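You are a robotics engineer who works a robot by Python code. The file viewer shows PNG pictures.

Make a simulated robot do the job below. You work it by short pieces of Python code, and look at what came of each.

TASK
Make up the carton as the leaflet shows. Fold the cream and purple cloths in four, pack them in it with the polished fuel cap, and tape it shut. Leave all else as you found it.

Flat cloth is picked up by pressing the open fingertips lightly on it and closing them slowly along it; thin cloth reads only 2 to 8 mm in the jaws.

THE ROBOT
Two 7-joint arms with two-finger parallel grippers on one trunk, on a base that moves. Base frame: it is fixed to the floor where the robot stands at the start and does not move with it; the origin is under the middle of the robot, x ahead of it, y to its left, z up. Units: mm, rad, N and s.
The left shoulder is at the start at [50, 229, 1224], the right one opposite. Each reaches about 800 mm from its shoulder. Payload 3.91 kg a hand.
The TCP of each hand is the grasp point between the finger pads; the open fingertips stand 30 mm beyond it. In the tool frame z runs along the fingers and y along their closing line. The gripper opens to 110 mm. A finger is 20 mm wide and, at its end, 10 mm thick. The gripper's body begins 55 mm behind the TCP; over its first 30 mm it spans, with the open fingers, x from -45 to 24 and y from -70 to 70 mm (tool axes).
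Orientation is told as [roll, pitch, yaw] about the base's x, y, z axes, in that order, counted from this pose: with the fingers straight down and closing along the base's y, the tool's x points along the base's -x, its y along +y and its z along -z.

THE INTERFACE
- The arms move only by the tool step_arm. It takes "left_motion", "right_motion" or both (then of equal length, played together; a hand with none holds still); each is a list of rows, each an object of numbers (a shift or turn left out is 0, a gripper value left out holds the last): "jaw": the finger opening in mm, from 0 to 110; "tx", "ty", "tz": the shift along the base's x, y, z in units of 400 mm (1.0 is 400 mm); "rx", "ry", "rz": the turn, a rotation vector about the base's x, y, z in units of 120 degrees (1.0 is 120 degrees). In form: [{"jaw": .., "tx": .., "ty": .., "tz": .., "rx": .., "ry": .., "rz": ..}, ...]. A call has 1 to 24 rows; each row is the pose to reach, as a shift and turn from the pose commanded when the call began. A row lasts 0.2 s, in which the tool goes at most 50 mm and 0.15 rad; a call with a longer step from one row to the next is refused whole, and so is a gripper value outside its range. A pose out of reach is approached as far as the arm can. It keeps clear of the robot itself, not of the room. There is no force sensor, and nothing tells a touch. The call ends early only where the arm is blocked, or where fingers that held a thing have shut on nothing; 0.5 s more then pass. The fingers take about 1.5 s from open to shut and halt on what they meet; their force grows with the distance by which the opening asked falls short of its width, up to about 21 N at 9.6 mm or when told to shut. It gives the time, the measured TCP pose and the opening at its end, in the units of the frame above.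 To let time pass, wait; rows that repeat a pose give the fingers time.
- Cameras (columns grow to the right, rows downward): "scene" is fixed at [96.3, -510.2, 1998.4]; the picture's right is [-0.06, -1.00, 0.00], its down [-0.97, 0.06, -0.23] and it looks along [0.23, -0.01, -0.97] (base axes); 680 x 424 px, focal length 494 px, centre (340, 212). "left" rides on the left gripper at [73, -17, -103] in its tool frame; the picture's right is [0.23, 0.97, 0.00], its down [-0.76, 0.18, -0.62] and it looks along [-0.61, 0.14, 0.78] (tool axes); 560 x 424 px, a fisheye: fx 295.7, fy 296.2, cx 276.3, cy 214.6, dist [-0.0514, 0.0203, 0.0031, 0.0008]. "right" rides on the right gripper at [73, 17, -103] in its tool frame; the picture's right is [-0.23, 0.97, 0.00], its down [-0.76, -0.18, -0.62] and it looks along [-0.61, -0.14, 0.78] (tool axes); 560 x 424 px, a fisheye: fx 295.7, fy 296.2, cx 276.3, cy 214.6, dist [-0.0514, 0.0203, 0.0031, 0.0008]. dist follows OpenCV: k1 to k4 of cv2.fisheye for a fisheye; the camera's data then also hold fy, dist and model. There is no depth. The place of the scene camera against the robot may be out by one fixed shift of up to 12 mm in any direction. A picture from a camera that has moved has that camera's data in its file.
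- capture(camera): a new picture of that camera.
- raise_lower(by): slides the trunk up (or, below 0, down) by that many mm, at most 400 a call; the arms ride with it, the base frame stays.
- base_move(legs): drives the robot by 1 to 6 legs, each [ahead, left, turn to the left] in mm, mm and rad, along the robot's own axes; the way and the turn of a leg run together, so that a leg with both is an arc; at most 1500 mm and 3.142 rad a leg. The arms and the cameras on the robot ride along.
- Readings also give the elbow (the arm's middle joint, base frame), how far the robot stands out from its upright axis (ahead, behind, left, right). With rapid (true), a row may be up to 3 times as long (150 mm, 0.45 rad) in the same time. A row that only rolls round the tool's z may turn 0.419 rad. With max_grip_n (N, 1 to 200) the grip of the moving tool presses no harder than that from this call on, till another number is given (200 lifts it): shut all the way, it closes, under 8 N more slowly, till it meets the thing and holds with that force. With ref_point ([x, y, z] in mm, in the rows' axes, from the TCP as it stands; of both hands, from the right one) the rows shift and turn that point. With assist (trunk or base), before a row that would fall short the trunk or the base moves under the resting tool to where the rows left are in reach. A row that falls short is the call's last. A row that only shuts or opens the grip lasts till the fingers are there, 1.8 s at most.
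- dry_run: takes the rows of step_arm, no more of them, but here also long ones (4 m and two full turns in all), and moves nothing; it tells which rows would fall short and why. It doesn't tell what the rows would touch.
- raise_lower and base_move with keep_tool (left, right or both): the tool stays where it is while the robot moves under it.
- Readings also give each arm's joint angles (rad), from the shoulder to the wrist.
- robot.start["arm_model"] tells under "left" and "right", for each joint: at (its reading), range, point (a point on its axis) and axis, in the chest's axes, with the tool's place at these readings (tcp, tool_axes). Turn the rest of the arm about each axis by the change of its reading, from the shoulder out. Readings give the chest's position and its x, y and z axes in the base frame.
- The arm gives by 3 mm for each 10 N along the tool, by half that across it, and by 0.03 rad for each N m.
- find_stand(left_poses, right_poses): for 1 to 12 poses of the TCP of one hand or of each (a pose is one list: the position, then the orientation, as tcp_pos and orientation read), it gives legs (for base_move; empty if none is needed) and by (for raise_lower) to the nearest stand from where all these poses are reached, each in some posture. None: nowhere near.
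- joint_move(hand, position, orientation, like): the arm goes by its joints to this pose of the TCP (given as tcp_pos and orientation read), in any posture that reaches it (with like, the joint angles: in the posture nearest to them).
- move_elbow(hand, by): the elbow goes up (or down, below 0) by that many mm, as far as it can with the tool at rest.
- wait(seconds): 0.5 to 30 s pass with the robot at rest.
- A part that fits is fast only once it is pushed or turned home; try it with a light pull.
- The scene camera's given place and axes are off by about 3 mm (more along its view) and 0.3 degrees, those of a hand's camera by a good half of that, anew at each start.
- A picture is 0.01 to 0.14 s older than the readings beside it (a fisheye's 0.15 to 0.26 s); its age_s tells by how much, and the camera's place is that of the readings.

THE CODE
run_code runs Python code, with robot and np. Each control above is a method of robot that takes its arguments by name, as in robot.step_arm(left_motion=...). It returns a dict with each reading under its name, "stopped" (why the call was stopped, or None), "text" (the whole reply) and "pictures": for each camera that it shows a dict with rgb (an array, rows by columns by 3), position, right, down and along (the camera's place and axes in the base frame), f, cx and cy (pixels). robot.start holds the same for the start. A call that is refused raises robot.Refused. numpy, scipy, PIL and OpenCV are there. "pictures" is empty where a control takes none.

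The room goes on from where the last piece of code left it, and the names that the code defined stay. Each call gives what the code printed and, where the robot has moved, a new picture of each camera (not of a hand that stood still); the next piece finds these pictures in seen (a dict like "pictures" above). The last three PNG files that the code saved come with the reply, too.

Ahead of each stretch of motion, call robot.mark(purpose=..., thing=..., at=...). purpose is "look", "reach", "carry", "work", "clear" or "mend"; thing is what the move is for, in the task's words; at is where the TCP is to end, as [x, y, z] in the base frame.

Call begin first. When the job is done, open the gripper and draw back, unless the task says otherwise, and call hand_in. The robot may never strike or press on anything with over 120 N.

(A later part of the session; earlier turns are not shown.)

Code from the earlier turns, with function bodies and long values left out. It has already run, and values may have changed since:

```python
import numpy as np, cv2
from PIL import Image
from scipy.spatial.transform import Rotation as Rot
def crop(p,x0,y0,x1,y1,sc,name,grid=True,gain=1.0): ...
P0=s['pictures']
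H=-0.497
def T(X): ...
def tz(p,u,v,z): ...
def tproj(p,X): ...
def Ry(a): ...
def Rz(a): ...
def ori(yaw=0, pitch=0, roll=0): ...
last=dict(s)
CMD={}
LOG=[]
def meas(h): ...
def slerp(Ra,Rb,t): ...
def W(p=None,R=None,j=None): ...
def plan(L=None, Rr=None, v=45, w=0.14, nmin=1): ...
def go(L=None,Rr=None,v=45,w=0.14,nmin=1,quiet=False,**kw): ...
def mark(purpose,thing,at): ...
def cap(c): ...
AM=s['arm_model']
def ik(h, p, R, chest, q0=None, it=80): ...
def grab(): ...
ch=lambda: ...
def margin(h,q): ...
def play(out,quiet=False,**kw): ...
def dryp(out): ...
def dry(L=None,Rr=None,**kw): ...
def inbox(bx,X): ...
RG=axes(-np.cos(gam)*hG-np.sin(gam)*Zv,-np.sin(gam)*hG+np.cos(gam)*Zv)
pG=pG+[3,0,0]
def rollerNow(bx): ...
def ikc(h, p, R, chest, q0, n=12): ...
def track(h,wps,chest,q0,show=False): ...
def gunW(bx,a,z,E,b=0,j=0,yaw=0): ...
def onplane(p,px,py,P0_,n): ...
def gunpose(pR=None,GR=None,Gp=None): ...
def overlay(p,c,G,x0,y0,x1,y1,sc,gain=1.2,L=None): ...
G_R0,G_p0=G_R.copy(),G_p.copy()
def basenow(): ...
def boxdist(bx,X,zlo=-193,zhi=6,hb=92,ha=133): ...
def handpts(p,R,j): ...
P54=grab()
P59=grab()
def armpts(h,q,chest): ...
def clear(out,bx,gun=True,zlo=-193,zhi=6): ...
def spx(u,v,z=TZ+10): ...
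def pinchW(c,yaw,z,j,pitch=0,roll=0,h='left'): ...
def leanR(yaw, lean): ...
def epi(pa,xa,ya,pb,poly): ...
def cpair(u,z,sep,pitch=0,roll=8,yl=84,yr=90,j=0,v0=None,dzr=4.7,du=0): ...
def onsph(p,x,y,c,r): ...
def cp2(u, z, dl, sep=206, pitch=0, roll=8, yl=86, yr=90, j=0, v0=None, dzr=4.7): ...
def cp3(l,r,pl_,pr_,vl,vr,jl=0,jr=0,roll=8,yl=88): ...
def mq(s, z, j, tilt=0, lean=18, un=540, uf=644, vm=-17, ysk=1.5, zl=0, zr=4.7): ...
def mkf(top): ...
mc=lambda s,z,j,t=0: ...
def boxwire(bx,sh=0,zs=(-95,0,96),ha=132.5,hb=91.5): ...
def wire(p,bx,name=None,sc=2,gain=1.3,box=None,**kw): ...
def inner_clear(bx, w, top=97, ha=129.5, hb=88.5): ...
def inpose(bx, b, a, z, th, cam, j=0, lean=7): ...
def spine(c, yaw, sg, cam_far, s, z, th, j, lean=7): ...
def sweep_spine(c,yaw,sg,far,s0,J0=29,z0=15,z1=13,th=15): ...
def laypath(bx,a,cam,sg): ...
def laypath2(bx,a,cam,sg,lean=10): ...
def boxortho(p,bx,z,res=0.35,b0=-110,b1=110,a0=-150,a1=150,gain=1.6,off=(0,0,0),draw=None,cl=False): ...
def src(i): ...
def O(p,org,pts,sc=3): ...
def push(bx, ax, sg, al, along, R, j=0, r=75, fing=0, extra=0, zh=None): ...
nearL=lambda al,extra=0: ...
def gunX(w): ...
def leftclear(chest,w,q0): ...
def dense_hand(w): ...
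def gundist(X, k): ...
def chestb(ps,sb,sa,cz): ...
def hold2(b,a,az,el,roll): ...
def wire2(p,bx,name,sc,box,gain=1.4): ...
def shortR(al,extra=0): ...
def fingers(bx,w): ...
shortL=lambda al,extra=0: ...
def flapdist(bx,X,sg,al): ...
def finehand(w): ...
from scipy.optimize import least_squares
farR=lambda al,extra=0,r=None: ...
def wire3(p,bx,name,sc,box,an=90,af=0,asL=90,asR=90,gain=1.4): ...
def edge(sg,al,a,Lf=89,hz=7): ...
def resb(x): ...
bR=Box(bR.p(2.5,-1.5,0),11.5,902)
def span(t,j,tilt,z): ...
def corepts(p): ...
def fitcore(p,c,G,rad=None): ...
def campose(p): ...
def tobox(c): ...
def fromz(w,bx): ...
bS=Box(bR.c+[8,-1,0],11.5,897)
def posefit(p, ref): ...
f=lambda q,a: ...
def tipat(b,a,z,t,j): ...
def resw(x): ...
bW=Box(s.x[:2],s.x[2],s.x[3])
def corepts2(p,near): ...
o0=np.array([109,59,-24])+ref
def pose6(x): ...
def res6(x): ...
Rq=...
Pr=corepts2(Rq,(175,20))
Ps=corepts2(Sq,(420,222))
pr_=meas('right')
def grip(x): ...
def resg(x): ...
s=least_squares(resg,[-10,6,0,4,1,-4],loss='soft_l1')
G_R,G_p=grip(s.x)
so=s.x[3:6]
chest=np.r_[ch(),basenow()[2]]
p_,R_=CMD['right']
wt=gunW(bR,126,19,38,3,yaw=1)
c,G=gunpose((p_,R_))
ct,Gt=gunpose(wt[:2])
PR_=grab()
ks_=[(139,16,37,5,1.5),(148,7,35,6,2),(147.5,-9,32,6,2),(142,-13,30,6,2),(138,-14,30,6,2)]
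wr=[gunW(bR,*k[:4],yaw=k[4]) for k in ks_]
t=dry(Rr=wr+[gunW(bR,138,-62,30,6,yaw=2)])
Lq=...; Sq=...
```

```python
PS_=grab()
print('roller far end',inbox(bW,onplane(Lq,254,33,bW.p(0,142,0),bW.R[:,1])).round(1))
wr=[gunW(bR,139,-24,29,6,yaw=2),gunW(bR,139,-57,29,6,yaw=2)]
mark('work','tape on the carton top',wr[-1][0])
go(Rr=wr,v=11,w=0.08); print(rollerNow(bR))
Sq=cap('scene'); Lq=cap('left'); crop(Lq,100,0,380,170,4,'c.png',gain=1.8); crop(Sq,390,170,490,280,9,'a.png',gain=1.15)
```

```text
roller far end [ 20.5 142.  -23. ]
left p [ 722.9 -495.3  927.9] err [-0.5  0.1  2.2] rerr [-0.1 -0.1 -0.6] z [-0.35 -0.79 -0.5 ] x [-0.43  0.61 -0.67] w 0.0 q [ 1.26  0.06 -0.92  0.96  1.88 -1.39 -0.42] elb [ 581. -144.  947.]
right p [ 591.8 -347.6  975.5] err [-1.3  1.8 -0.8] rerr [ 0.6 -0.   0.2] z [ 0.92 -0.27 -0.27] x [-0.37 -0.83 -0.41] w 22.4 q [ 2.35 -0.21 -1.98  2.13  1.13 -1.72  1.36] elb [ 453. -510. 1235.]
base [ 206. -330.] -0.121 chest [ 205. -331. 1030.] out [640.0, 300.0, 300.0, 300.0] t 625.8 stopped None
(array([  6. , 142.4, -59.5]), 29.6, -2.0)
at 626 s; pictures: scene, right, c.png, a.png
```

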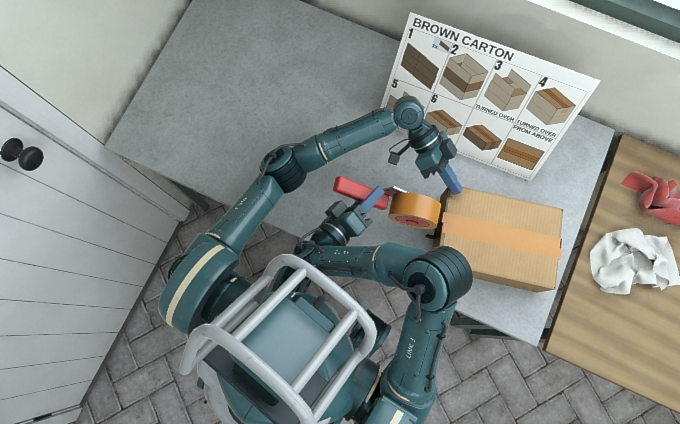

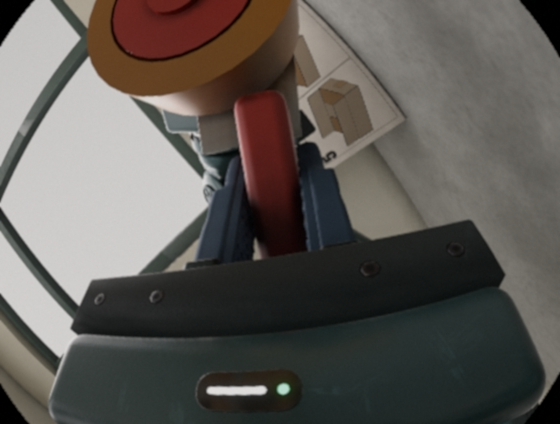

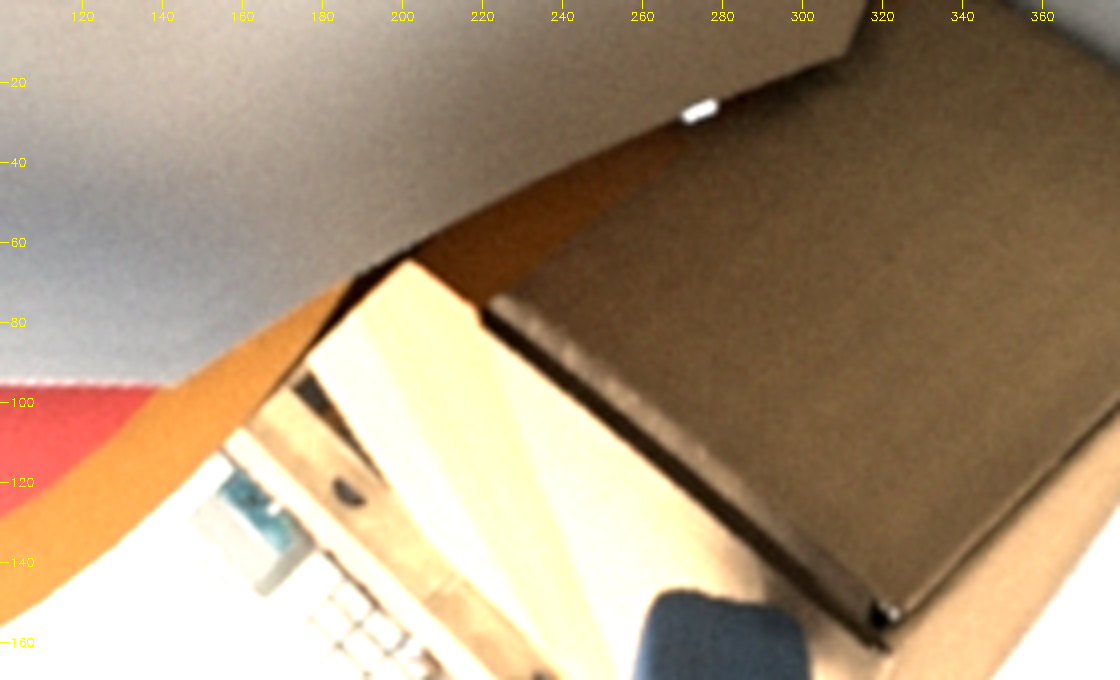

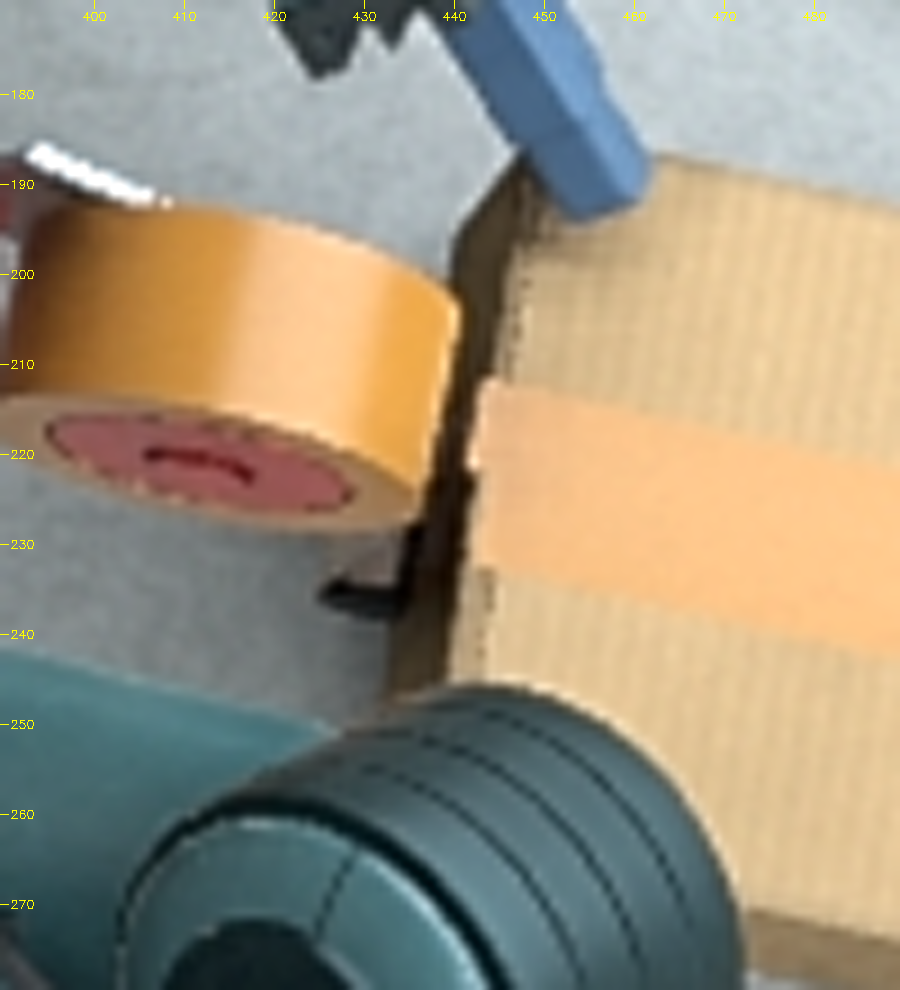

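```python
PT_=grab()
ks_=[(139,-57,38),(139.5,-55,47),(139.5,-52,54),(141,-45,62)]
wr=[gunW(bR,*k,6,yaw=2) for k in ks_]
pl_,Rl_=CMD['left']; wl=[W(pl_+[0,0,-2],Rl_,0),None,None,None]
clear(plan(wl,wr,v=14,w=0.08),bR,zlo=-100)
t=dry(wl,wr)
if 'every row' in t:
    mark('work','cut the tape',wr[-1][0])
    go(wl,wr,v=16,w=0.07); print(rollerNow(bR))
    Sq=cap('scene'); Lq=cap('left'); crop(Lq,100,0,380,170,4,'c.png',gain=1.8)
```

```text
R-box [0, 0, 0, 0, 0, 0, 0, 0, 0, 0, 0]
Rzmin [833, 833, 834, 834, 835, 836, 837, 839, 840, 843, 846]
L-box [0, 0, 0, 0, 0, 0, 0, 0, 0, 0, 0]
L-R [38, 42, 44, 43, 41, 37, 35, 31, 29, 29, 31]
R-Larm [96, 105, 115, 125, 130, 134, 139, 144, 147, 150, 153]
every row is in reach
left p [ 723.  -495.7  927.5] err [-0.3 -0.4  3.8] rerr [-0.3 -0.1 -0.5] z [-0.35 -0.79 -0.5 ] x [-0.43  0.61 -0.67] w 0.0 q [ 1.26  0.06 -0.92  0.96  1.88 -1.39 -0.42] elb [ 580. -144.  947.]
right p [ 614.5 -441.1 1057.7] err [-1.2  1.8  0.6] rerr [ 1.1 -0.1  0.4] z [ 0.87 -0.04 -0.49] x [-0.45 -0.5  -0.74] w 23.8 q [ 2.4   0.5  -1.84  2.3   1.15 -1.37  1.28] elb [ 403. -719. 1234.]
base [ 206. -330.] -0.121 chest [ 205. -331. 1029.] out [640.0, 300.0, 300.0, 420.0] t 628.3 stopped None
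(array([  6.7, 146.8, -45.6]), 63.1, -1.4)
at 628 s; pictures: scene, right, c.png
```

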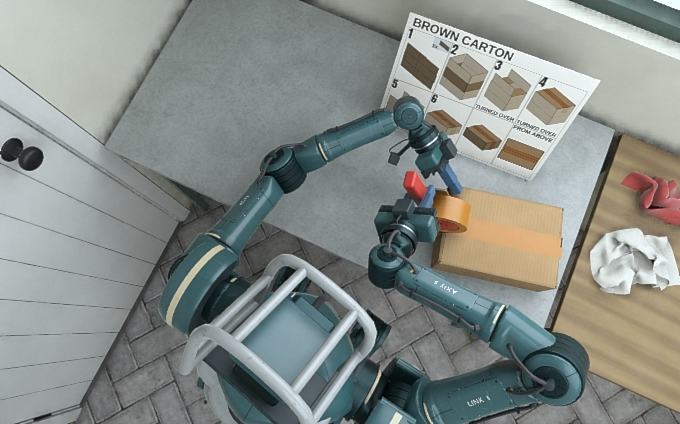

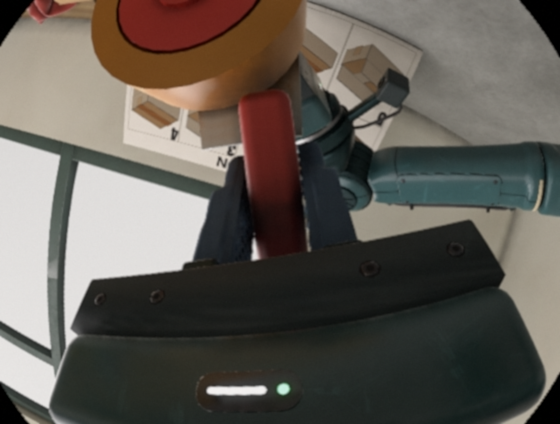

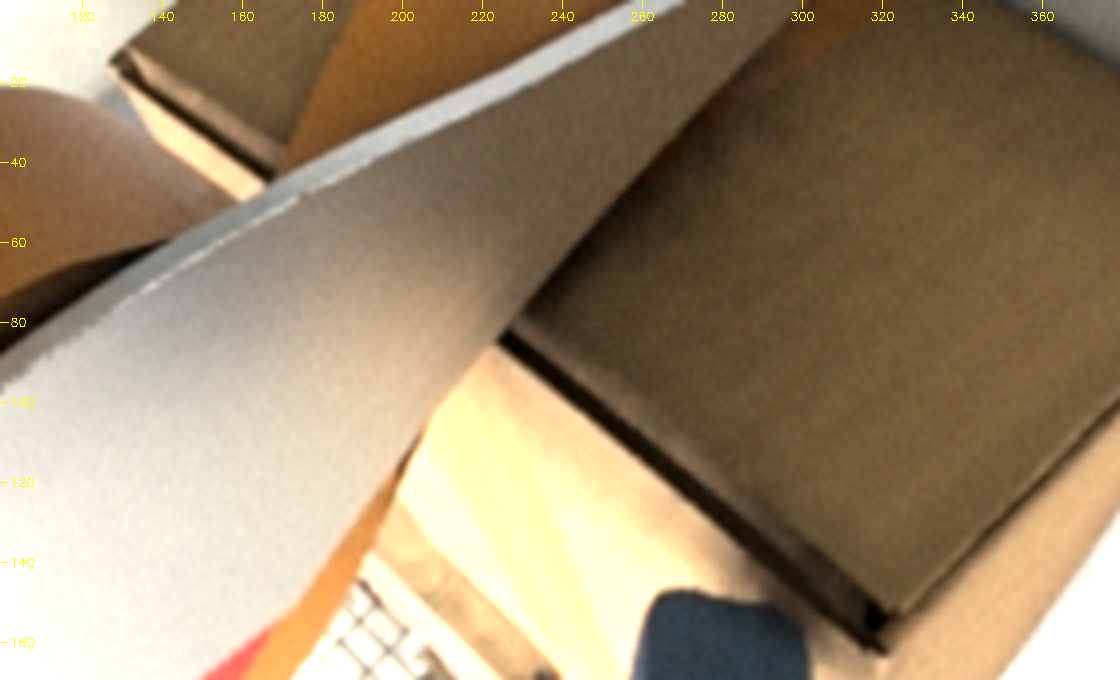

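```python
PU=grab()
wr=[gunW(bR,156,-42,58,3,yaw=2),gunW(bR,180,-36,54,-6,yaw=2)]
clear(plan([W()]*2,wr,v=14,w=0.08),bR,zlo=-100)
mark('clear','tape gun',wr[-1][0])
go(Rr=wr,v=14,w=0.08); print(rollerNow(bR))
Sq=cap('scene'); Lq=cap('left'); crop(Lq,100,0,380,170,4,'c.png',gain=1.8); crop(Sq,390,170,490,280,9,'a.png',gain=1.3)
```

```text
R-box [0, 1, 7, 15, 24, 33]
Rzmin [846, 847, 849, 850, 852, 855]
L-box [0, 0, 0, 0, 0, 0]
L-R [31, 33, 37, 43, 51, 54]
R-Larm [149, 145, 142, 138, 134, 130]
left p [ 723.  -495.6  927.5] err [-0.4 -0.3  3.8] rerr [-0.3 -0.1 -0.5] z [-0.35 -0.79 -0.5 ] x [-0.43  0.61 -0.67] w 0.0 q [ 1.26  0.06 -0.92  0.96  1.88 -1.39 -0.42] elb [ 581. -143.  946.]
right p [ 589.  -379.6 1054.5] err [-0.8  1.  -0.3] rerr [ 0.1 -0.2 -0.1] z [ 0.89 -0.13 -0.45] x [-0.43 -0.6  -0.67] w 23.5 q [ 2.45  0.19 -1.79  2.22  1.24 -1.52  1.36] elb [ 421. -629. 1263.]
base [ 206. -330.] -0.121 chest [ 205. -332. 1030.] out [640.0, 300.0, 300.0, 340.0] t 630.0 stopped None
(array([ -6.1, 181.2, -36.3]), 54.0, -1.3)
at 630 s; pictures: scene, right, c.png, a.png
```

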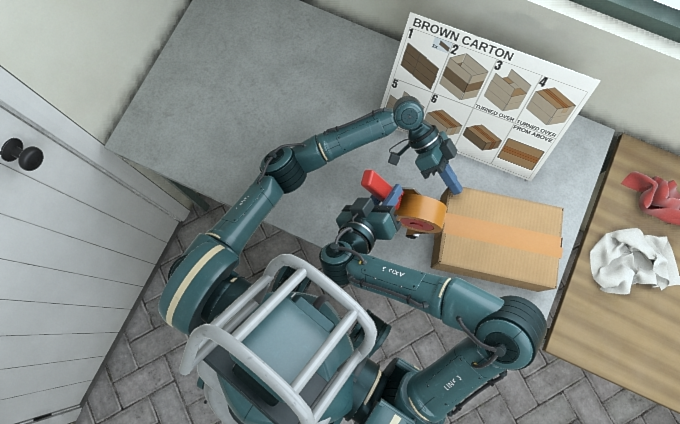

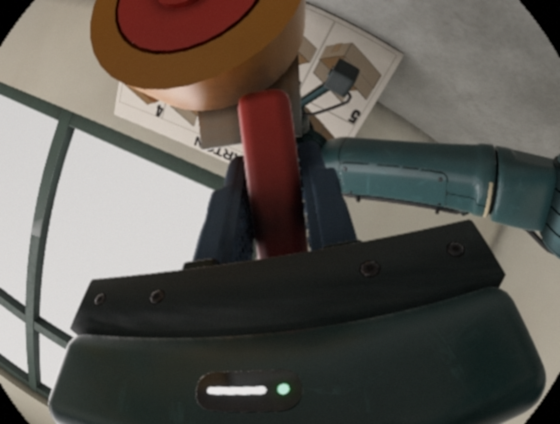

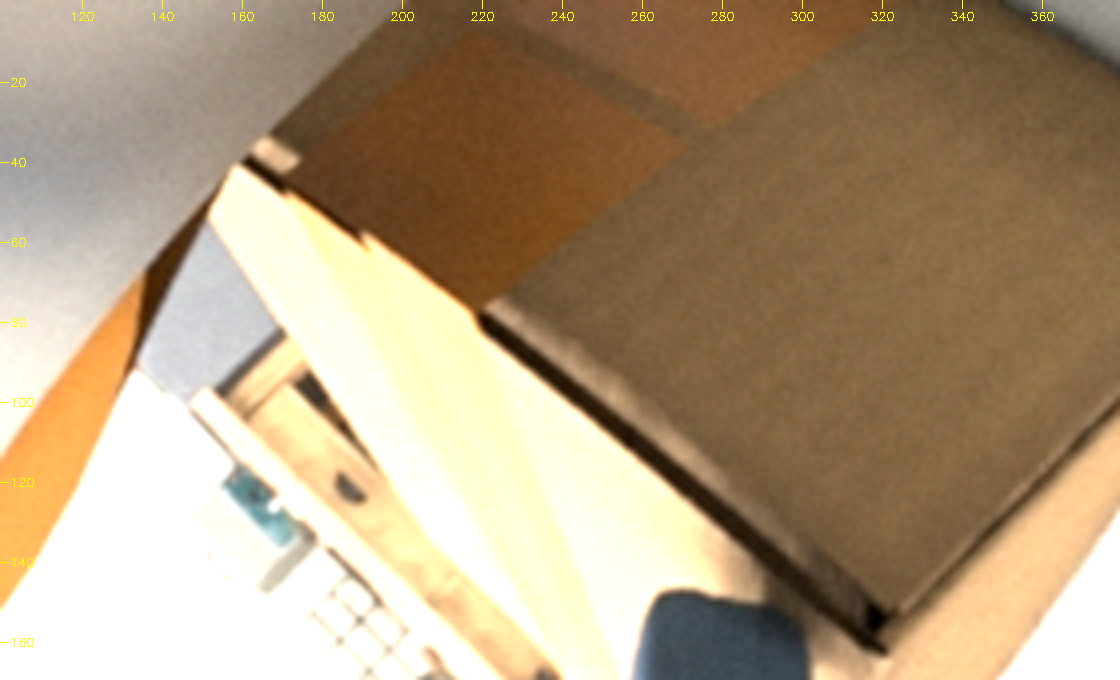

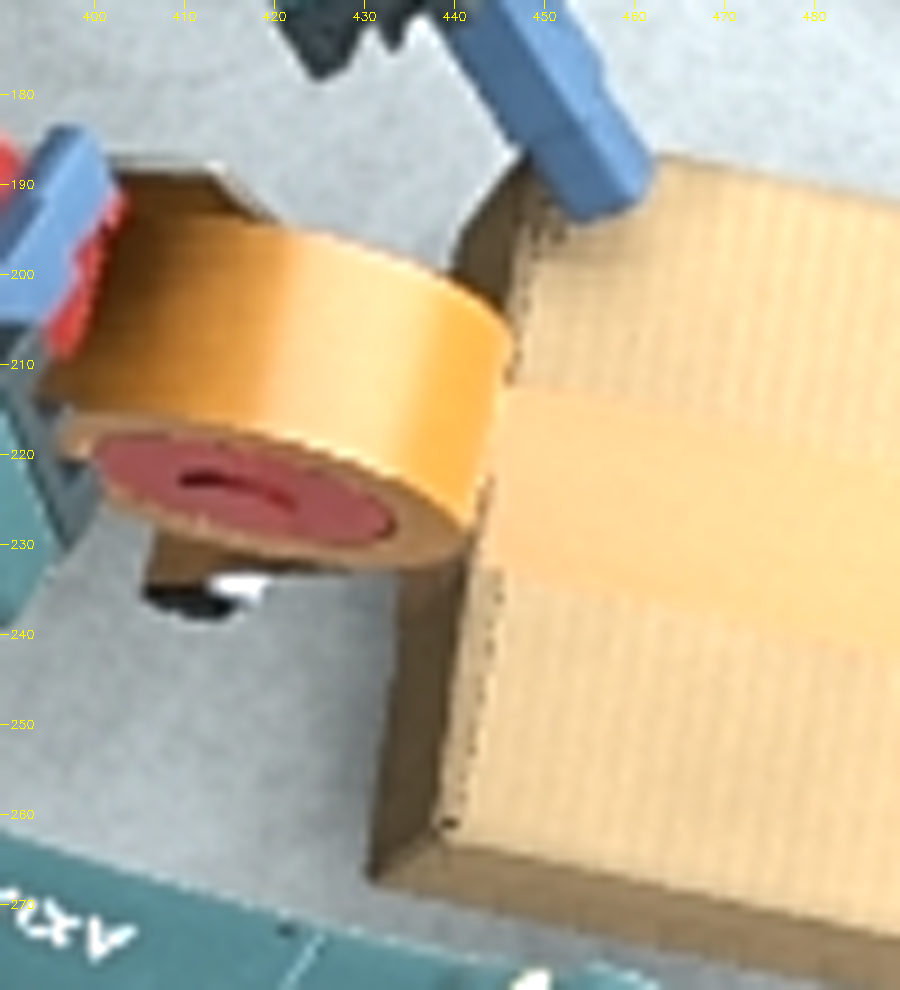

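```python
PV=grab()
print('left tail end',[inbox(bW,onplane(Lq,*q,bW.p(0,129,0),bW.R[:,1])).round(1) for q in [(271.5,36.5),(221,8)]])
def z_(p,x0,y0): return cv2.resize(np.clip(p['rgb'][y0:y0+70,x0:x0+45]*1.1,0,255).astype(np.uint8),None,fx=9,fy=9,interpolation=cv2.INTER_CUBIC)
Image.fromarray(np.hstack([z_(Sq,535,212),z_(P54['scene'],545,180),z_(P59['scene'],545,180)])).save('a.png')
Rq=cap('right'); Image.fromarray(np.hstack([PR_['right']['rgb'][0:280,60:400],Rq['rgb'][0:280,60:400]])).resize((1360,560)).save('b.png')
for r in LOG:
    if 'right_tcp_pos' in r and np.linalg.norm(T(r['right_tcp_pos'])-pG)<25: print(r['time_s'],T(r['right_tcp_pos']).round(1),np.round(r['right_joint angles'],2),T(r['chest position']).round(),round(r['robot x, y, heading'][2]-H,3),T(r['right_elbow']).round())
print(np.round(AM['right']['range'],2).tolist())
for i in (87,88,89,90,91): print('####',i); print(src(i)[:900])
```

```text
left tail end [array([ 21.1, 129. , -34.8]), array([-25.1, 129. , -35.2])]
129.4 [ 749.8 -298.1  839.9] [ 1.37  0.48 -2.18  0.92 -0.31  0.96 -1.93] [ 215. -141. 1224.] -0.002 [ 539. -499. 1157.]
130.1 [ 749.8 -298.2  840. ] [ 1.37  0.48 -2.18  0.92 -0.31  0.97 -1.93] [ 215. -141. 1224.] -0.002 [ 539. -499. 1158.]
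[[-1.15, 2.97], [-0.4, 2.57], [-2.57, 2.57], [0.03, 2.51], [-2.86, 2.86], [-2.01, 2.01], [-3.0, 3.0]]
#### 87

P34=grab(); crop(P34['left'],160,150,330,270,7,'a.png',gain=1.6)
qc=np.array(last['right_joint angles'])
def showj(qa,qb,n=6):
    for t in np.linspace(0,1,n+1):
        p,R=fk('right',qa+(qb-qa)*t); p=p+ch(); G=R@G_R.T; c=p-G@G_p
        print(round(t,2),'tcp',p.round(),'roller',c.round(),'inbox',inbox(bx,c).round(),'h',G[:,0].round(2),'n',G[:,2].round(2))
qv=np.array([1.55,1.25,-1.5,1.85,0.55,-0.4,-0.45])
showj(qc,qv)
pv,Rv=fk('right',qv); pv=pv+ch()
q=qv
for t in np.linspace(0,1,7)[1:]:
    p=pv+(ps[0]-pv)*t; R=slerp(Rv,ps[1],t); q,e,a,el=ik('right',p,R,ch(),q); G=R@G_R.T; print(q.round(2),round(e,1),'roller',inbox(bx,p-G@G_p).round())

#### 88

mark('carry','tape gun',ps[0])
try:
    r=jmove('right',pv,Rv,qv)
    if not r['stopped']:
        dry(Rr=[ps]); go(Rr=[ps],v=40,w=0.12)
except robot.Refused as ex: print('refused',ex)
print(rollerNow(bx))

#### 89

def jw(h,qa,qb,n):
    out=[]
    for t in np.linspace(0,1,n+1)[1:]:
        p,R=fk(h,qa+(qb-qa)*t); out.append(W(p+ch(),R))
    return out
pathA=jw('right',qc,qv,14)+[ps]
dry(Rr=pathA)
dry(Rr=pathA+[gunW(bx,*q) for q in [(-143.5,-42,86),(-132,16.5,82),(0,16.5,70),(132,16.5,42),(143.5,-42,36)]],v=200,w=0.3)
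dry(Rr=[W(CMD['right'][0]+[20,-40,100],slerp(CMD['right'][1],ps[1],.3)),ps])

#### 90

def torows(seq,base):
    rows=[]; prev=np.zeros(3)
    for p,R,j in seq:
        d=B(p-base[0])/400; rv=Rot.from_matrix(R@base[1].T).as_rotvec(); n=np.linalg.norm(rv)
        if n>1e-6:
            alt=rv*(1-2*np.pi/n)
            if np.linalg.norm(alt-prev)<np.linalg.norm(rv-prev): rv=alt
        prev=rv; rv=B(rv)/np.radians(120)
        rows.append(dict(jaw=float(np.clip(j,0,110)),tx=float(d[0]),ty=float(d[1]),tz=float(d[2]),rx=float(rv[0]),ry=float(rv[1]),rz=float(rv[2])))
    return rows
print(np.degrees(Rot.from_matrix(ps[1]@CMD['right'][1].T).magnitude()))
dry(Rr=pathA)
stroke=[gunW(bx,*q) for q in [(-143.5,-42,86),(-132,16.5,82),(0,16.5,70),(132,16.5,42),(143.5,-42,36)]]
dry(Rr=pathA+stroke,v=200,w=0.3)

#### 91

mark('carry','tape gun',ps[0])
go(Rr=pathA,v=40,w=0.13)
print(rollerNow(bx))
at 630 s; pictures: a.png, b.png
```

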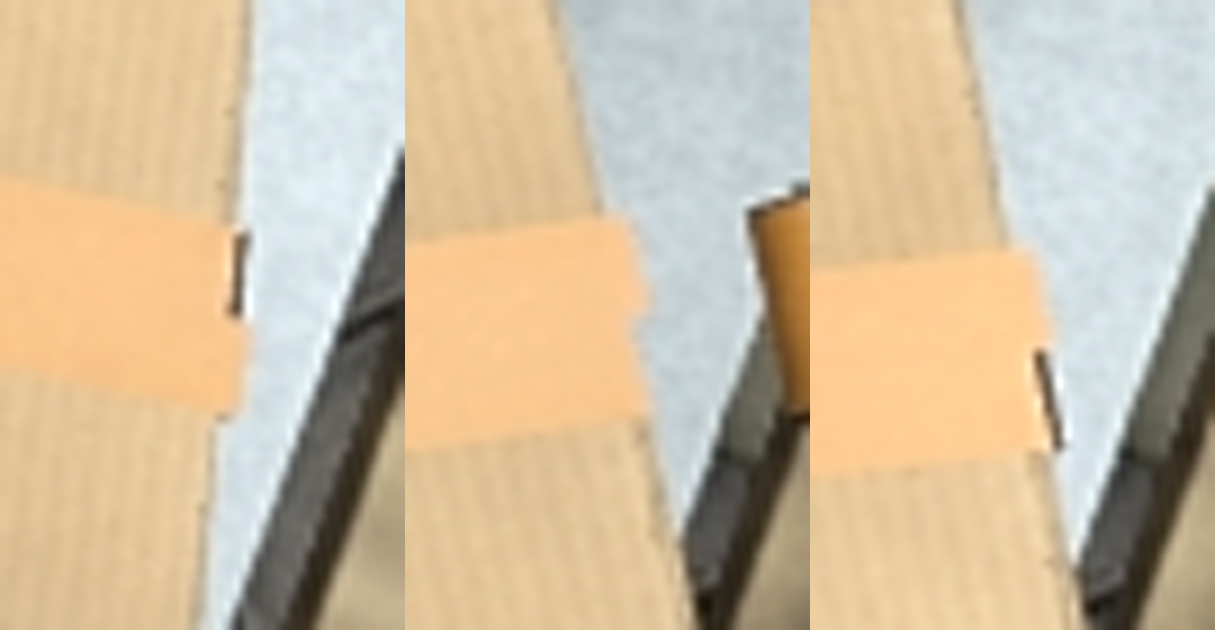

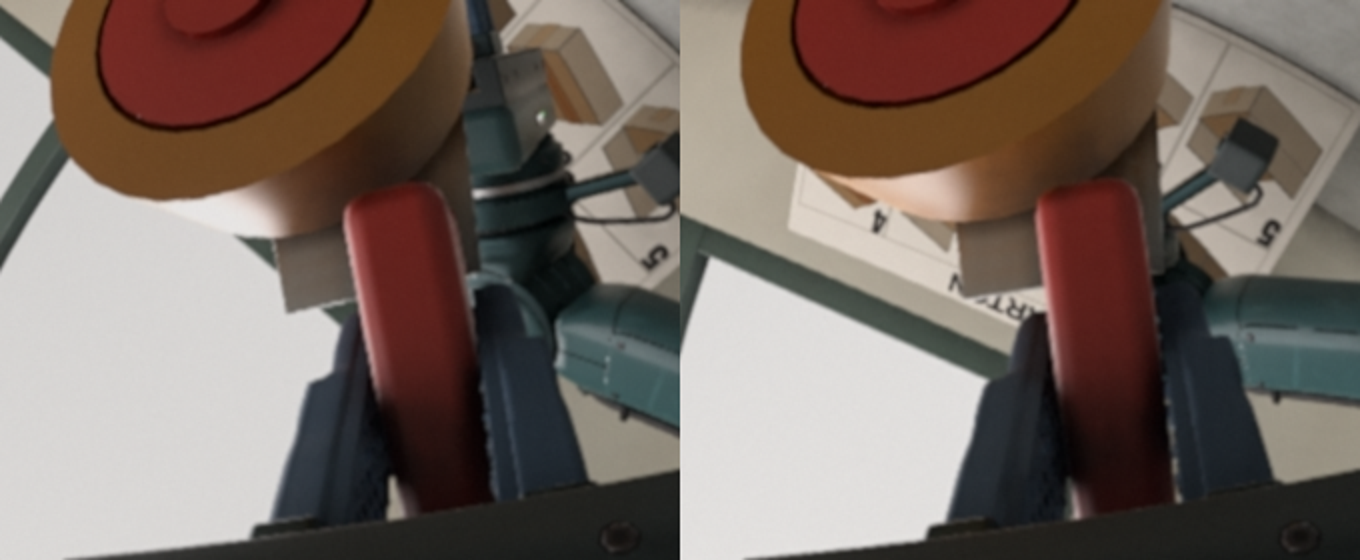

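```python
def gripfit(Rq,Sq,nearS,x0):
    Pr=corepts2(Rq,(180,15)); Ps=corepts2(Sq,nearS); pr_=meas('right')
    def gp(x): return Rot.from_rotvec(np.radians([0,0,0])).as_matrix()@G_R0@Ry(x[0])@Rz(x[3]),G_p0+[x[1],0,x[2]]
    def res(x):
        c,G=gunpose(pr_,*gp(x)); o=c+G@o0; so_=x[4:7]
        A=np.linalg.norm(np.array([onplane(Rq,*q,o,G[:,2]) for q in Pr])-o,axis=1)-38
        B_=np.linalg.norm(np.array([onplane(Sq,*q,o+so_,G[:,2]) for q in Ps])-o-so_,axis=1)-37
        return np.r_[A,B_*.3,(so_-[5,2,-6])*.3,(x[1]-x0[1])*.4,(x[2]-x0[2])*.4]
    s=least_squares(res,np.r_[x0,5,2,-6],loss='soft_l1'); return s.x,gp(s.x)
x,(GRn,Gpn)=gripfit(Rq,Sq,(416,224),[-10,6.6,6,0]); print(x.round(1))
cH,GH=gunpose((pG,RG),G_R0,G_p0); print('home roller',cH.round(1),GH.T.round(2))
chest=np.r_[ch(),basenow()[2]]; qR=np.array(last['right_joint angles'])
def homeW(dz=0,yaw=0,GR=None,Gp=None):
    G=Rz(yaw)@GH; m=cH+GH@[130,40,0]; c=m-G@[130,40,0]+[0,0,dz]
    return W(c+G@(G_p if Gp is None else Gp),G@(G_R if GR is None else GR),0)
w=homeW(); print('turn',np.degrees(Rot.from_matrix(w[1]@CMD['right'][1].T).magnitude()).round(),w[0].round(),w[1][:,2].round(2))
rng=np.random.default_rng(0); rg=np.array(AM['right']['range'])
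for cs in (chest,chest+[0,0,100,0],chest+[0,0,190,0],np.array([206,-200,1150,0]),np.array([206,-260,1150,-.12])):
    sols=[]
    for q0 in ([1.37,.48,-2.18,.92,2.6,-.96,1.2],[2.2,.6,-2.3,.9,2.5,-1.2,1.2],[1.6,.6,-1.2,.9,2.,-1.2,1.2],[1.37,.48,-2.18,.92,-.31,.96,-1.93]):
        q,e,a,el=ikc('right',w[0],w[1],cs,np.array(q0),n=8)
        if e<3 and a<1: sols.append((q.round(2).tolist(),round(margin('right',q),2),el.round().tolist()))
    print(cs.round(2)); [print('   ',s_) for s_ in sols]
```

```text
[-11.8   8.6   4.2  -5.    3.5   4.3  -6.6]
home roller [752.6 -93.5 827.9] [[ 0.16 -0.99 -0.  ]
 [-0.99 -0.16  0.  ]
 [ 0.   -0.   -1.  ]]
turn 145.0 [ 752. -305.  833.] [-0.09  0.55 -0.83]
[ 204.73 -331.72 1029.5    -0.12]
    ([1.58, 0.04, -1.75, 0.91, 2.23, -1.14, 2.0], 0.44, [536.0, -596.0, 1029.0])
    ([1.61, 0.03, -1.82, 0.91, 2.3, -1.12, 1.97], 0.43, [536.0, -594.0, 1038.0])
    ([1.43, 0.05, -1.43, 0.92, 1.89, -1.28, 2.08], 0.45, [533.0, -597.0, 989.0])
    ([1.64, 0.02, -1.89, 0.91, -0.76, 1.09, -1.19], 0.43, [536.0, -591.0, 1046.0])
[ 204.73 -331.72 1129.5    -0.12]
    ([1.39, -0.02, -1.78, 0.77, 2.18, -1.06, 1.86], 0.38, [532.0, -576.0, 1071.0])
    ([1.41, -0.03, -1.84, 0.77, 2.24, -1.04, 1.85], 0.38, [533.0, -575.0, 1076.0])
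    ([1.26, -0.01, -1.44, 0.77, 1.81, -1.19, 1.93], 0.39, [523.0, -576.0, 1037.0])
    ([1.44, -0.03, -1.91, 0.77, -0.81, 1.02, -1.32], 0.37, [534.0, -573.0, 1083.0])
[ 204.73 -331.72 1219.5    -0.12]
    ([1.19, -0.21, -1.74, 0.33, 2.17, -1.09, 1.59], 0.19, [511.0, -514.0, 1104.0])
    ([1.19, -0.21, -1.78, 0.33, 2.21, -1.08, 1.59], 0.19, [511.0, -514.0, 1105.0])
    ([1.13, -0.2, -1.41, 0.35, 1.81, -1.14, 1.63], 0.2, [507.0, -517.0, 1093.0])
    ([1.21, -0.21, -1.86, 0.33, -0.84, 1.07, -1.56], 0.19, [512.0, -515.0, 1107.0])
[ 206 -200 1150    0]
    ([1.4, 0.5, -1.83, 1.13, 2.21, -1.0, 1.76], 0.65, [533.0, -561.0, 1098.0])
    ([1.44, 0.49, -1.9, 1.13, 2.27, -0.97, 1.74], 0.59, [535.0, -559.0, 1107.0])
    ([1.19, 0.51, -1.41, 1.13, 1.85, -1.17, 1.86], 0.83, [517.0, -564.0, 1048.0])
    ([1.47, 0.48, -1.96, 1.13, -0.81, 0.95, -1.43], 0.61, [537.0, -556.0, 1114.0])
[ 206.   -260.   1150.     -0.12]
    ([1.37, 0.16, -1.79, 0.87, 2.19, -1.05, 1.77], 0.56, [525.0, -558.0, 1084.0])
    ([1.39, 0.15, -1.84, 0.87, 2.25, -1.03, 1.76], 0.55, [526.0, -557.0, 1090.0])
    ([1.22, 0.16, -1.43, 0.88, 1.82, -1.2, 1.85], 0.56, [513.0, -559.0, 1045.0])
    ([1.43, 0.14, -1.93, 0.88, -0.81, 1.01, -1.41], 0.54, [529.0, -555.0, 1099.0])
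at 630 s; pictures: none, as the robot has not moved
```

```python
G_R,G_p=GRn,Gpn
hov=homeW(105); qh,e,a,el=ikc('right',hov[0],hov[1],chest,np.array([1.9,.03,-2.,.95,2.4,-1.2,1.9]),n=2); print(qh.round(2),round(e,1),el.round())
p_,R_=CMD['right']; c,G=gunpose((p_,R_)); ct,Gt=gunpose(hov[:2]); m0=c+G@[130,40,0]; m1=ct+Gt@[130,40,0]
def carry(t,lift):
    Gi=slerp(G,Gt,t); m=m0*(1-t)+m1*t+[0,25*np.sin(np.pi*t),lift]; ci=m-Gi@[130,40,0]; return W(ci+Gi@G_p,Gi@G_R,0)
pl_,Rl_=CMD['left']; RLe=ori(-50,25,-10)
wl=[W(pl_+[8,22,34],Rl_,10),W((735,-330,1000),slerp(Rl_,RLe,.15),35),W((700,-160,1040),slerp(Rl_,RLe,.45),60),W((620,-10,1070),slerp(Rl_,RLe,.75),80),W((540,70,1085),RLe,90),None,None]
wr=[W(p_+[-6,4,6],R_,0),W(p_+[-14,10,30],R_,0),carry(.08,42),carry(.25,55),carry(.5,60),carry(.75,40),hov]
out=plan(wl,wr,v=[25,45,45,45,45,40,35],w=0.13)
clear(out,bR,zlo=-100)
print('gun/hand umax',[int(np.vstack([gunX(w),handpts(w[0],w[1],24)])[:,0].max()) for w in out['right']])
print('left umax',[int(finehand(w)[:,0].max()) for w in out['left']],'vmax',int(finehand(wl[4])[:,1].max()))
print(track('right',wr+[homeW(0)],chest,qR,True)); print(track('left',wl[:5],chest,np.array(last['left_joint angles']),True))
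t=dryp(out); dry(Rr=wr+[homeW(0)])
```

```text
[ 1.82  0.01 -1.82  0.88  2.4  -1.28  1.96] 0.0 [ 528. -585. 1102.]
R-box [46, 49, 51, 53, 54, 56, 61, 65, 70, 75, 88, 93, 102, 114, 120, 129, 142, 153, 164, 173, 179, 181, 183, 177, 157, 139, 125, 116, 110]
Rzmin [849, 852, 858, 864, 870, 876, 876, 877, 878, 879, 877, 878, 879, 882, 881, 882, 886, 890, 897, 897, 899, 901, 905, 909, 908, 907, 905, 903, 901]
L-box [3, 22, 53, 87, 123, 160, 203, 244, 285, 326, 363, 401, 439, 477, 494, 512, 529, 547, 565, 565, 565, 565, 565, 565, 565, 565, 565, 565, 565]
L-R [64, 64, 65, 64, 77, 95, 86, 93, 114, 117, 119, 136, 165, 195, 207, 225, 231, 244, 262, 247, 235, 225, 220, 218, 219, 224, 233, 246, 259]
R-Larm [137, 147, 172, 195, 210, 225, 227, 237, 250, 264, 265, 275, 296, 304, 305, 316, 334, 345, 342, 342, 347, 354, 362, 366, 368, 371, 377, 385, 395]
gun/hand umax [644, 641, 639, 637, 635, 633, 637, 641, 645, 652, 658, 673, 690, 706, 721, 736, 750, 762, 774, 780, 786, 798, 810, 820, 825, 830, 834, 836, 836]
left umax [857, 861, 856, 850, 844, 838, 821, 808, 794, 781, 758, 734, 710, 686, 667, 648, 629, 613, 598, 598, 598, 598, 598, 598, 598, 598, 598, 598, 598] vmax 180
    [ 2.42  0.2  -1.74  2.22  1.25 -1.57  1.33] 0.29 0.2 elb [ 425. -632. 1259.]
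    [ 2.46  0.2  -1.68  2.18  1.32 -1.58  1.28] 0.33 0.0 elb [ 415. -631. 1268.]
    [ 2.42  0.18 -1.69  1.97  1.41 -1.57  1.25] 0.44 0.0 elb [ 426. -625. 1261.]
    [ 2.37  0.05 -1.71  1.56  1.63 -1.58  1.3 ] 0.43 0.7 elb [ 445. -586. 1250.]
    [ 2.21 -0.11 -1.72  1.03  1.88 -1.64  1.41] 0.3 0.1 elb [ 479. -543. 1209.]
    [ 1.97 -0.12 -1.63  0.77  2.01 -1.63  1.68] 0.28 0.4 elb [ 514. -543. 1147.]
    [ 1.67  0.02 -1.47  0.88  2.04 -1.41  2.06] 0.42 0.2 elb [ 535. -589. 1061.]
    [ 1.46  0.04 -1.47  0.91  1.89 -1.29  2.01] 0.44 0.1 elb [ 535. -594.  998.]
(0.28, 0.7)
    [ 1.34  0.13 -0.96  0.98  1.97 -1.4  -0.39] 0.53 0.1 elb [ 586. -125.  969.]
    [ 1.4   0.52 -0.98  1.31  2.04 -1.49 -0.27] 0.52 0.1 elb [572.  -4. 995.]
    [ 1.59  1.01 -1.07  1.62  2.06 -1.58 -0.2 ] 0.42 0.3 elb [ 491.  119. 1042.]
    [ 1.81  1.45 -1.11  1.86  2.   -1.77 -0.24] 0.24 0.1 elb [ 370.  187. 1051.]
    [ 1.57  1.78 -0.71  2.03  1.95 -1.85 -0.32] 0.15 0.2 elb [ 269.  200. 1045.]
(0.15, 0.3)
every row is in reach
right hand would fall short: row 13, 14, 15, 16, 17, 18, 19, 20, 21, 22, 23, 24 (row 13: the arm would meet the other arm; short by 8.0 mm and 0.07 rad; the last pose is in reach with the trunk moved by 150.0 mm; with assist the robot looks for a place from which the rows are in reach)
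at 630 s; pictures: scene
```

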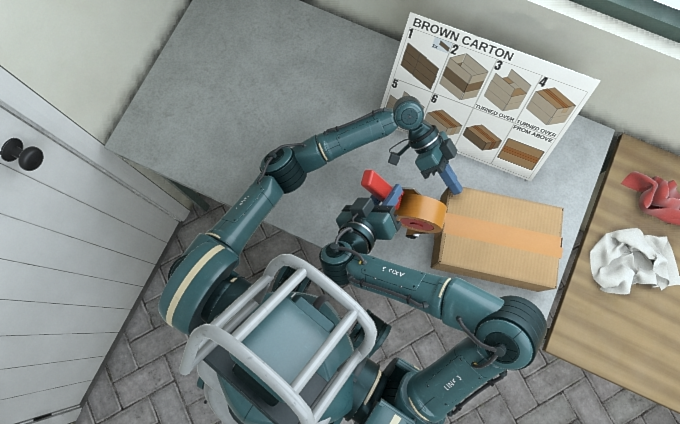

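```python
wl=wl[:3]+[W((640,-45,1062),slerp(Rl_,RLe,.7),80),W((590,15,1080),slerp(Rl_,RLe,.85),90),None,None]
out=plan(wl,wr,v=[25,45,45,45,45,40,35],w=0.13)
clear(out,bR,zlo=-100); t=dryp(out)
if 'every row' in t:
    mark('carry','tape gun',hov[0]); play(out)
    Rq=cap('right'); Sq=cap('scene'); c,G=gunpose()
    Image.fromarray(overlay(Sq,c+[6,0,-5],G,240,70,440,210,5)).save('a.png')
    crop(Sq,420,170,590,305,6,'b.png',gain=1.1)
```

```text
R-box [46, 49, 51, 53, 54, 56, 61, 65, 70, 75, 88, 93, 102, 114, 120, 129, 142, 153, 164, 173, 179, 181, 183, 177, 157, 139, 125, 116, 110]
Rzmin [849, 852, 858, 864, 870, 876, 876, 877, 878, 879, 877, 878, 879, 882, 881, 882, 886, 890, 897, 897, 899, 901, 905, 909, 908, 907, 905, 903, 901]
L-box [3, 22, 53, 87, 123, 160, 203, 244, 285, 326, 354, 383, 411, 440, 452, 465, 478, 491, 504, 504, 504, 504, 504, 504, 504, 504, 504, 504, 504]
L-R [64, 64, 65, 64, 77, 95, 86, 93, 114, 117, 113, 124, 142, 164, 169, 180, 191, 194, 205, 190, 178, 168, 162, 159, 160, 165, 169, 174, 184]
R-Larm [137, 147, 172, 195, 210, 225, 227, 237, 250, 264, 261, 263, 273, 288, 283, 287, 300, 313, 327, 330, 335, 344, 355, 366, 368, 371, 376, 384, 395]
every row is in reach
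left p [ 590.    15.7 1079.1] err [-0.   0.7 -0.9] rerr [ 0.6  0.6 -0.4] z [ 0.32 -0.29 -0.9 ] x [-0.55  0.72 -0.42] w 90.2 q [ 1.41  1.51 -0.6   1.94  1.95 -1.87 -0.21] elb [ 351.  192. 1042.]
right p [ 752.2 -306.1  939.7] err [ 0.3  0.4 -1. ] rerr [-0.4 -0.   0.1] z [-0.08  0.51 -0.86] x [-0.23  0.83  0.51] w 21.8 q [ 1.7   0.02 -1.55  0.87  2.11 -1.38  2.04] elb [ 534. -589. 1071.]
base [ 206. -330.] -0.121 chest [ 205. -332. 1030.] out [620.0, 300.0, 600.0, 300.0] t 637.3 stopped None
at 637 s; pictures: scene, right, left, a.png, b.png
```

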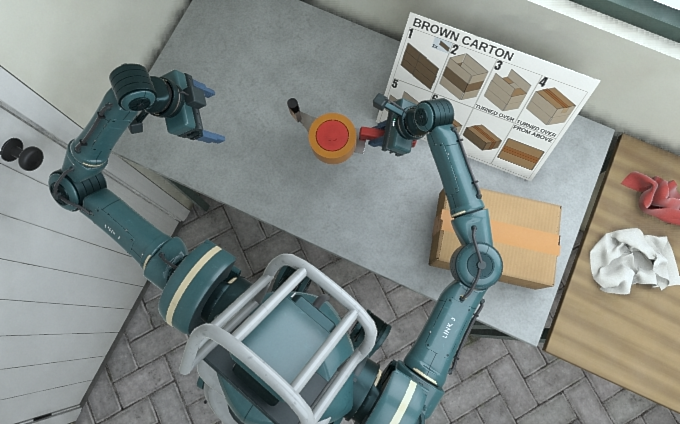

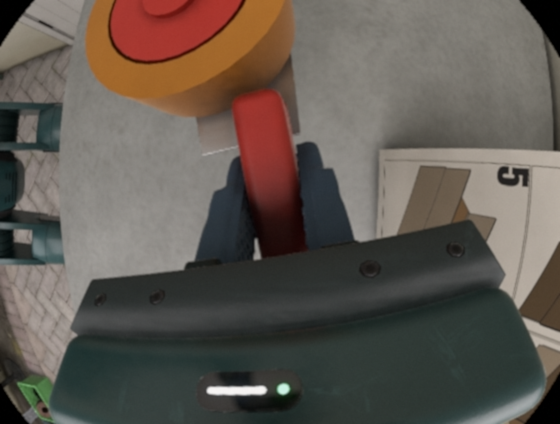

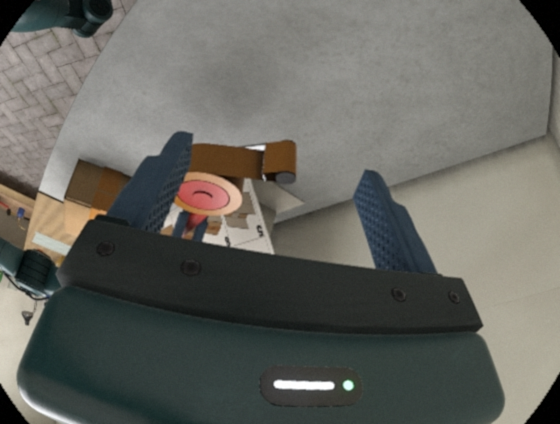

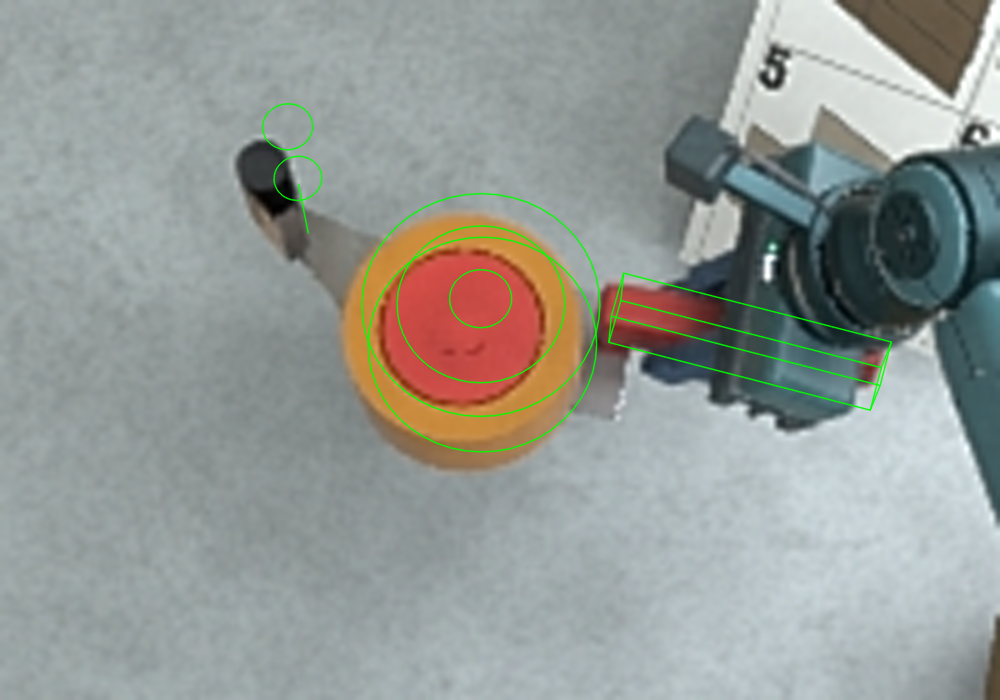

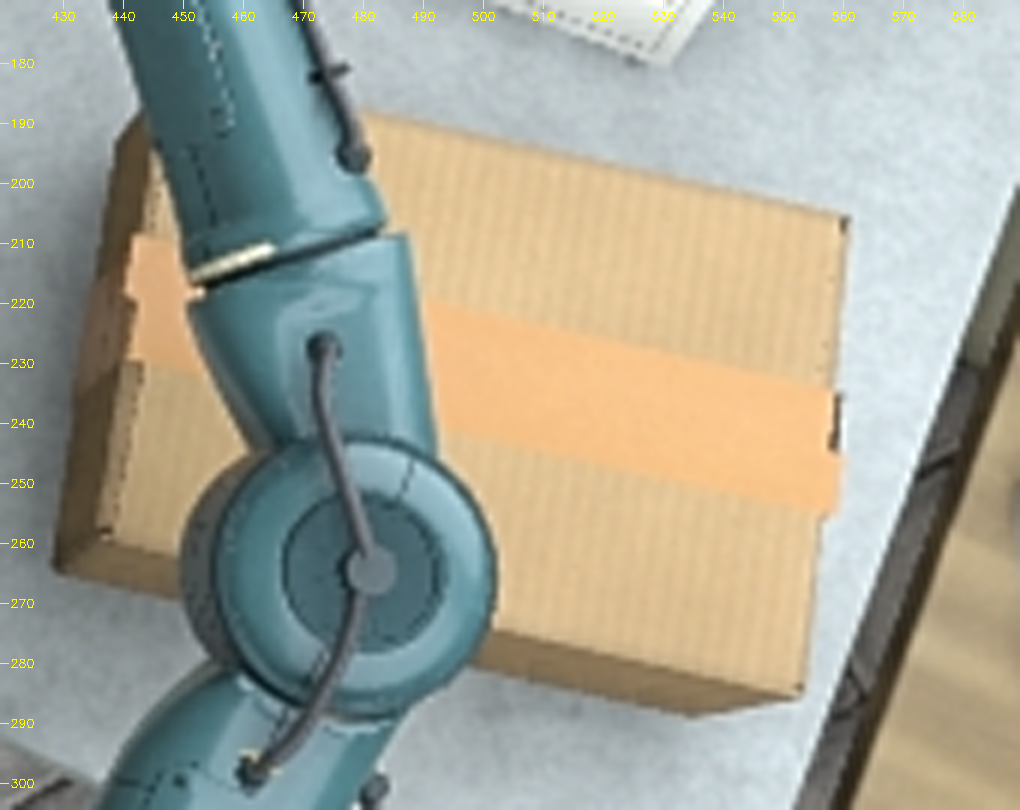

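```python
PW=grab()
x,(GRn,Gpn)=gripfit(Rq,Sq,(332,135),[-9.2,6.6,6,0]); print(x.round(1))
G_R,G_p=G_R0@Ry(x[0]),G_p0+[x[1],0,x[2]]
c,G=gunpose(); print('gun now',c.round(1),G.T.round(2))
wr=[homeW(45,1),homeW(10,1),homeW(2,1)]
q=np.array(last['right_joint angles']); chest=np.r_[ch(),basenow()[2]]
for w in wr:
    q,e,a,el=ik('right',w[0],w[1],chest,q); P=armpts('right',q,chest); X=np.linspace(P[3],P[5],20); Xh=finehand((w[0],w[1],22))
    print(w[0].round(),'elbow',el.round(),'forearm to carton',boxdist(bR,X,-100,8).round(),'hand low',Xh[:,2].min().round(),'umax',Xh[:,0].max().round())
t=dry(Rr=wr)
if 'every row' in t:
    mark('carry','tape gun',wr[-1][0])
    go(Rr=wr,v=[32,20,5])
    Rq=cap('right'); Sq=cap('scene'); Lq=cap('left')
    f=lambda p: cv2.resize(p['rgb'][85:200,260:420],None,fx=4,fy=4,interpolation=cv2.INTER_CUBIC)
    Image.fromarray(np.vstack([f(P0['scene']),f(Sq)])).save('a.png'); crop(Lq,160,50,330,190,6,'b.png',gain=1.3)
```

```text
[-9.1  7.9  5.6 -0.   7.4 -0.1 -7.1]
gun now [737.5 -94.9 923.3] [[ 0.23 -0.97  0.06]
 [-0.97 -0.24 -0.04]
 [ 0.06 -0.04 -1.  ]]
[ 753. -305.  879.] elbow [ 536. -597. 1034.] forearm to carton 125.0 hand low 849.0 umax 837.0
[ 753. -305.  844.] elbow [ 536. -596. 1016.] forearm to carton 99.0 hand low 814.0 umax 837.0
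[ 753. -305.  836.] elbow [ 536. -595. 1012.] forearm to carton 93.0 hand low 806.0 umax 837.0
every row is in reach
left p [ 589.6   15.8 1079.5] err [-0.4  0.8 -0.5] rerr [ 0.5  0.5 -0.3] z [ 0.32 -0.29 -0.9 ] x [-0.55  0.72 -0.43] w 90.2 q [ 1.4   1.52 -0.6   1.94  1.95 -1.87 -0.21] elb [ 349.  193. 1044.]
right p [ 753.7 -305.8  838. ] err [ 0.5 -0.3  1.7] rerr [ 0.7  0.1 -0.3] z [-0.1   0.56 -0.82] x [-0.14  0.81  0.57] w 21.8 q [ 1.53  0.04 -1.63  0.89  2.12 -1.2   2.  ] elb [ 536. -596. 1017.]
base [ 206. -330.] -0.121 chest [ 205. -331. 1032.] out [620.0, 300.0, 600.0, 300.0] t 639.0 stopped None
at 639 s; pictures: scene, right, a.png, b.png
```

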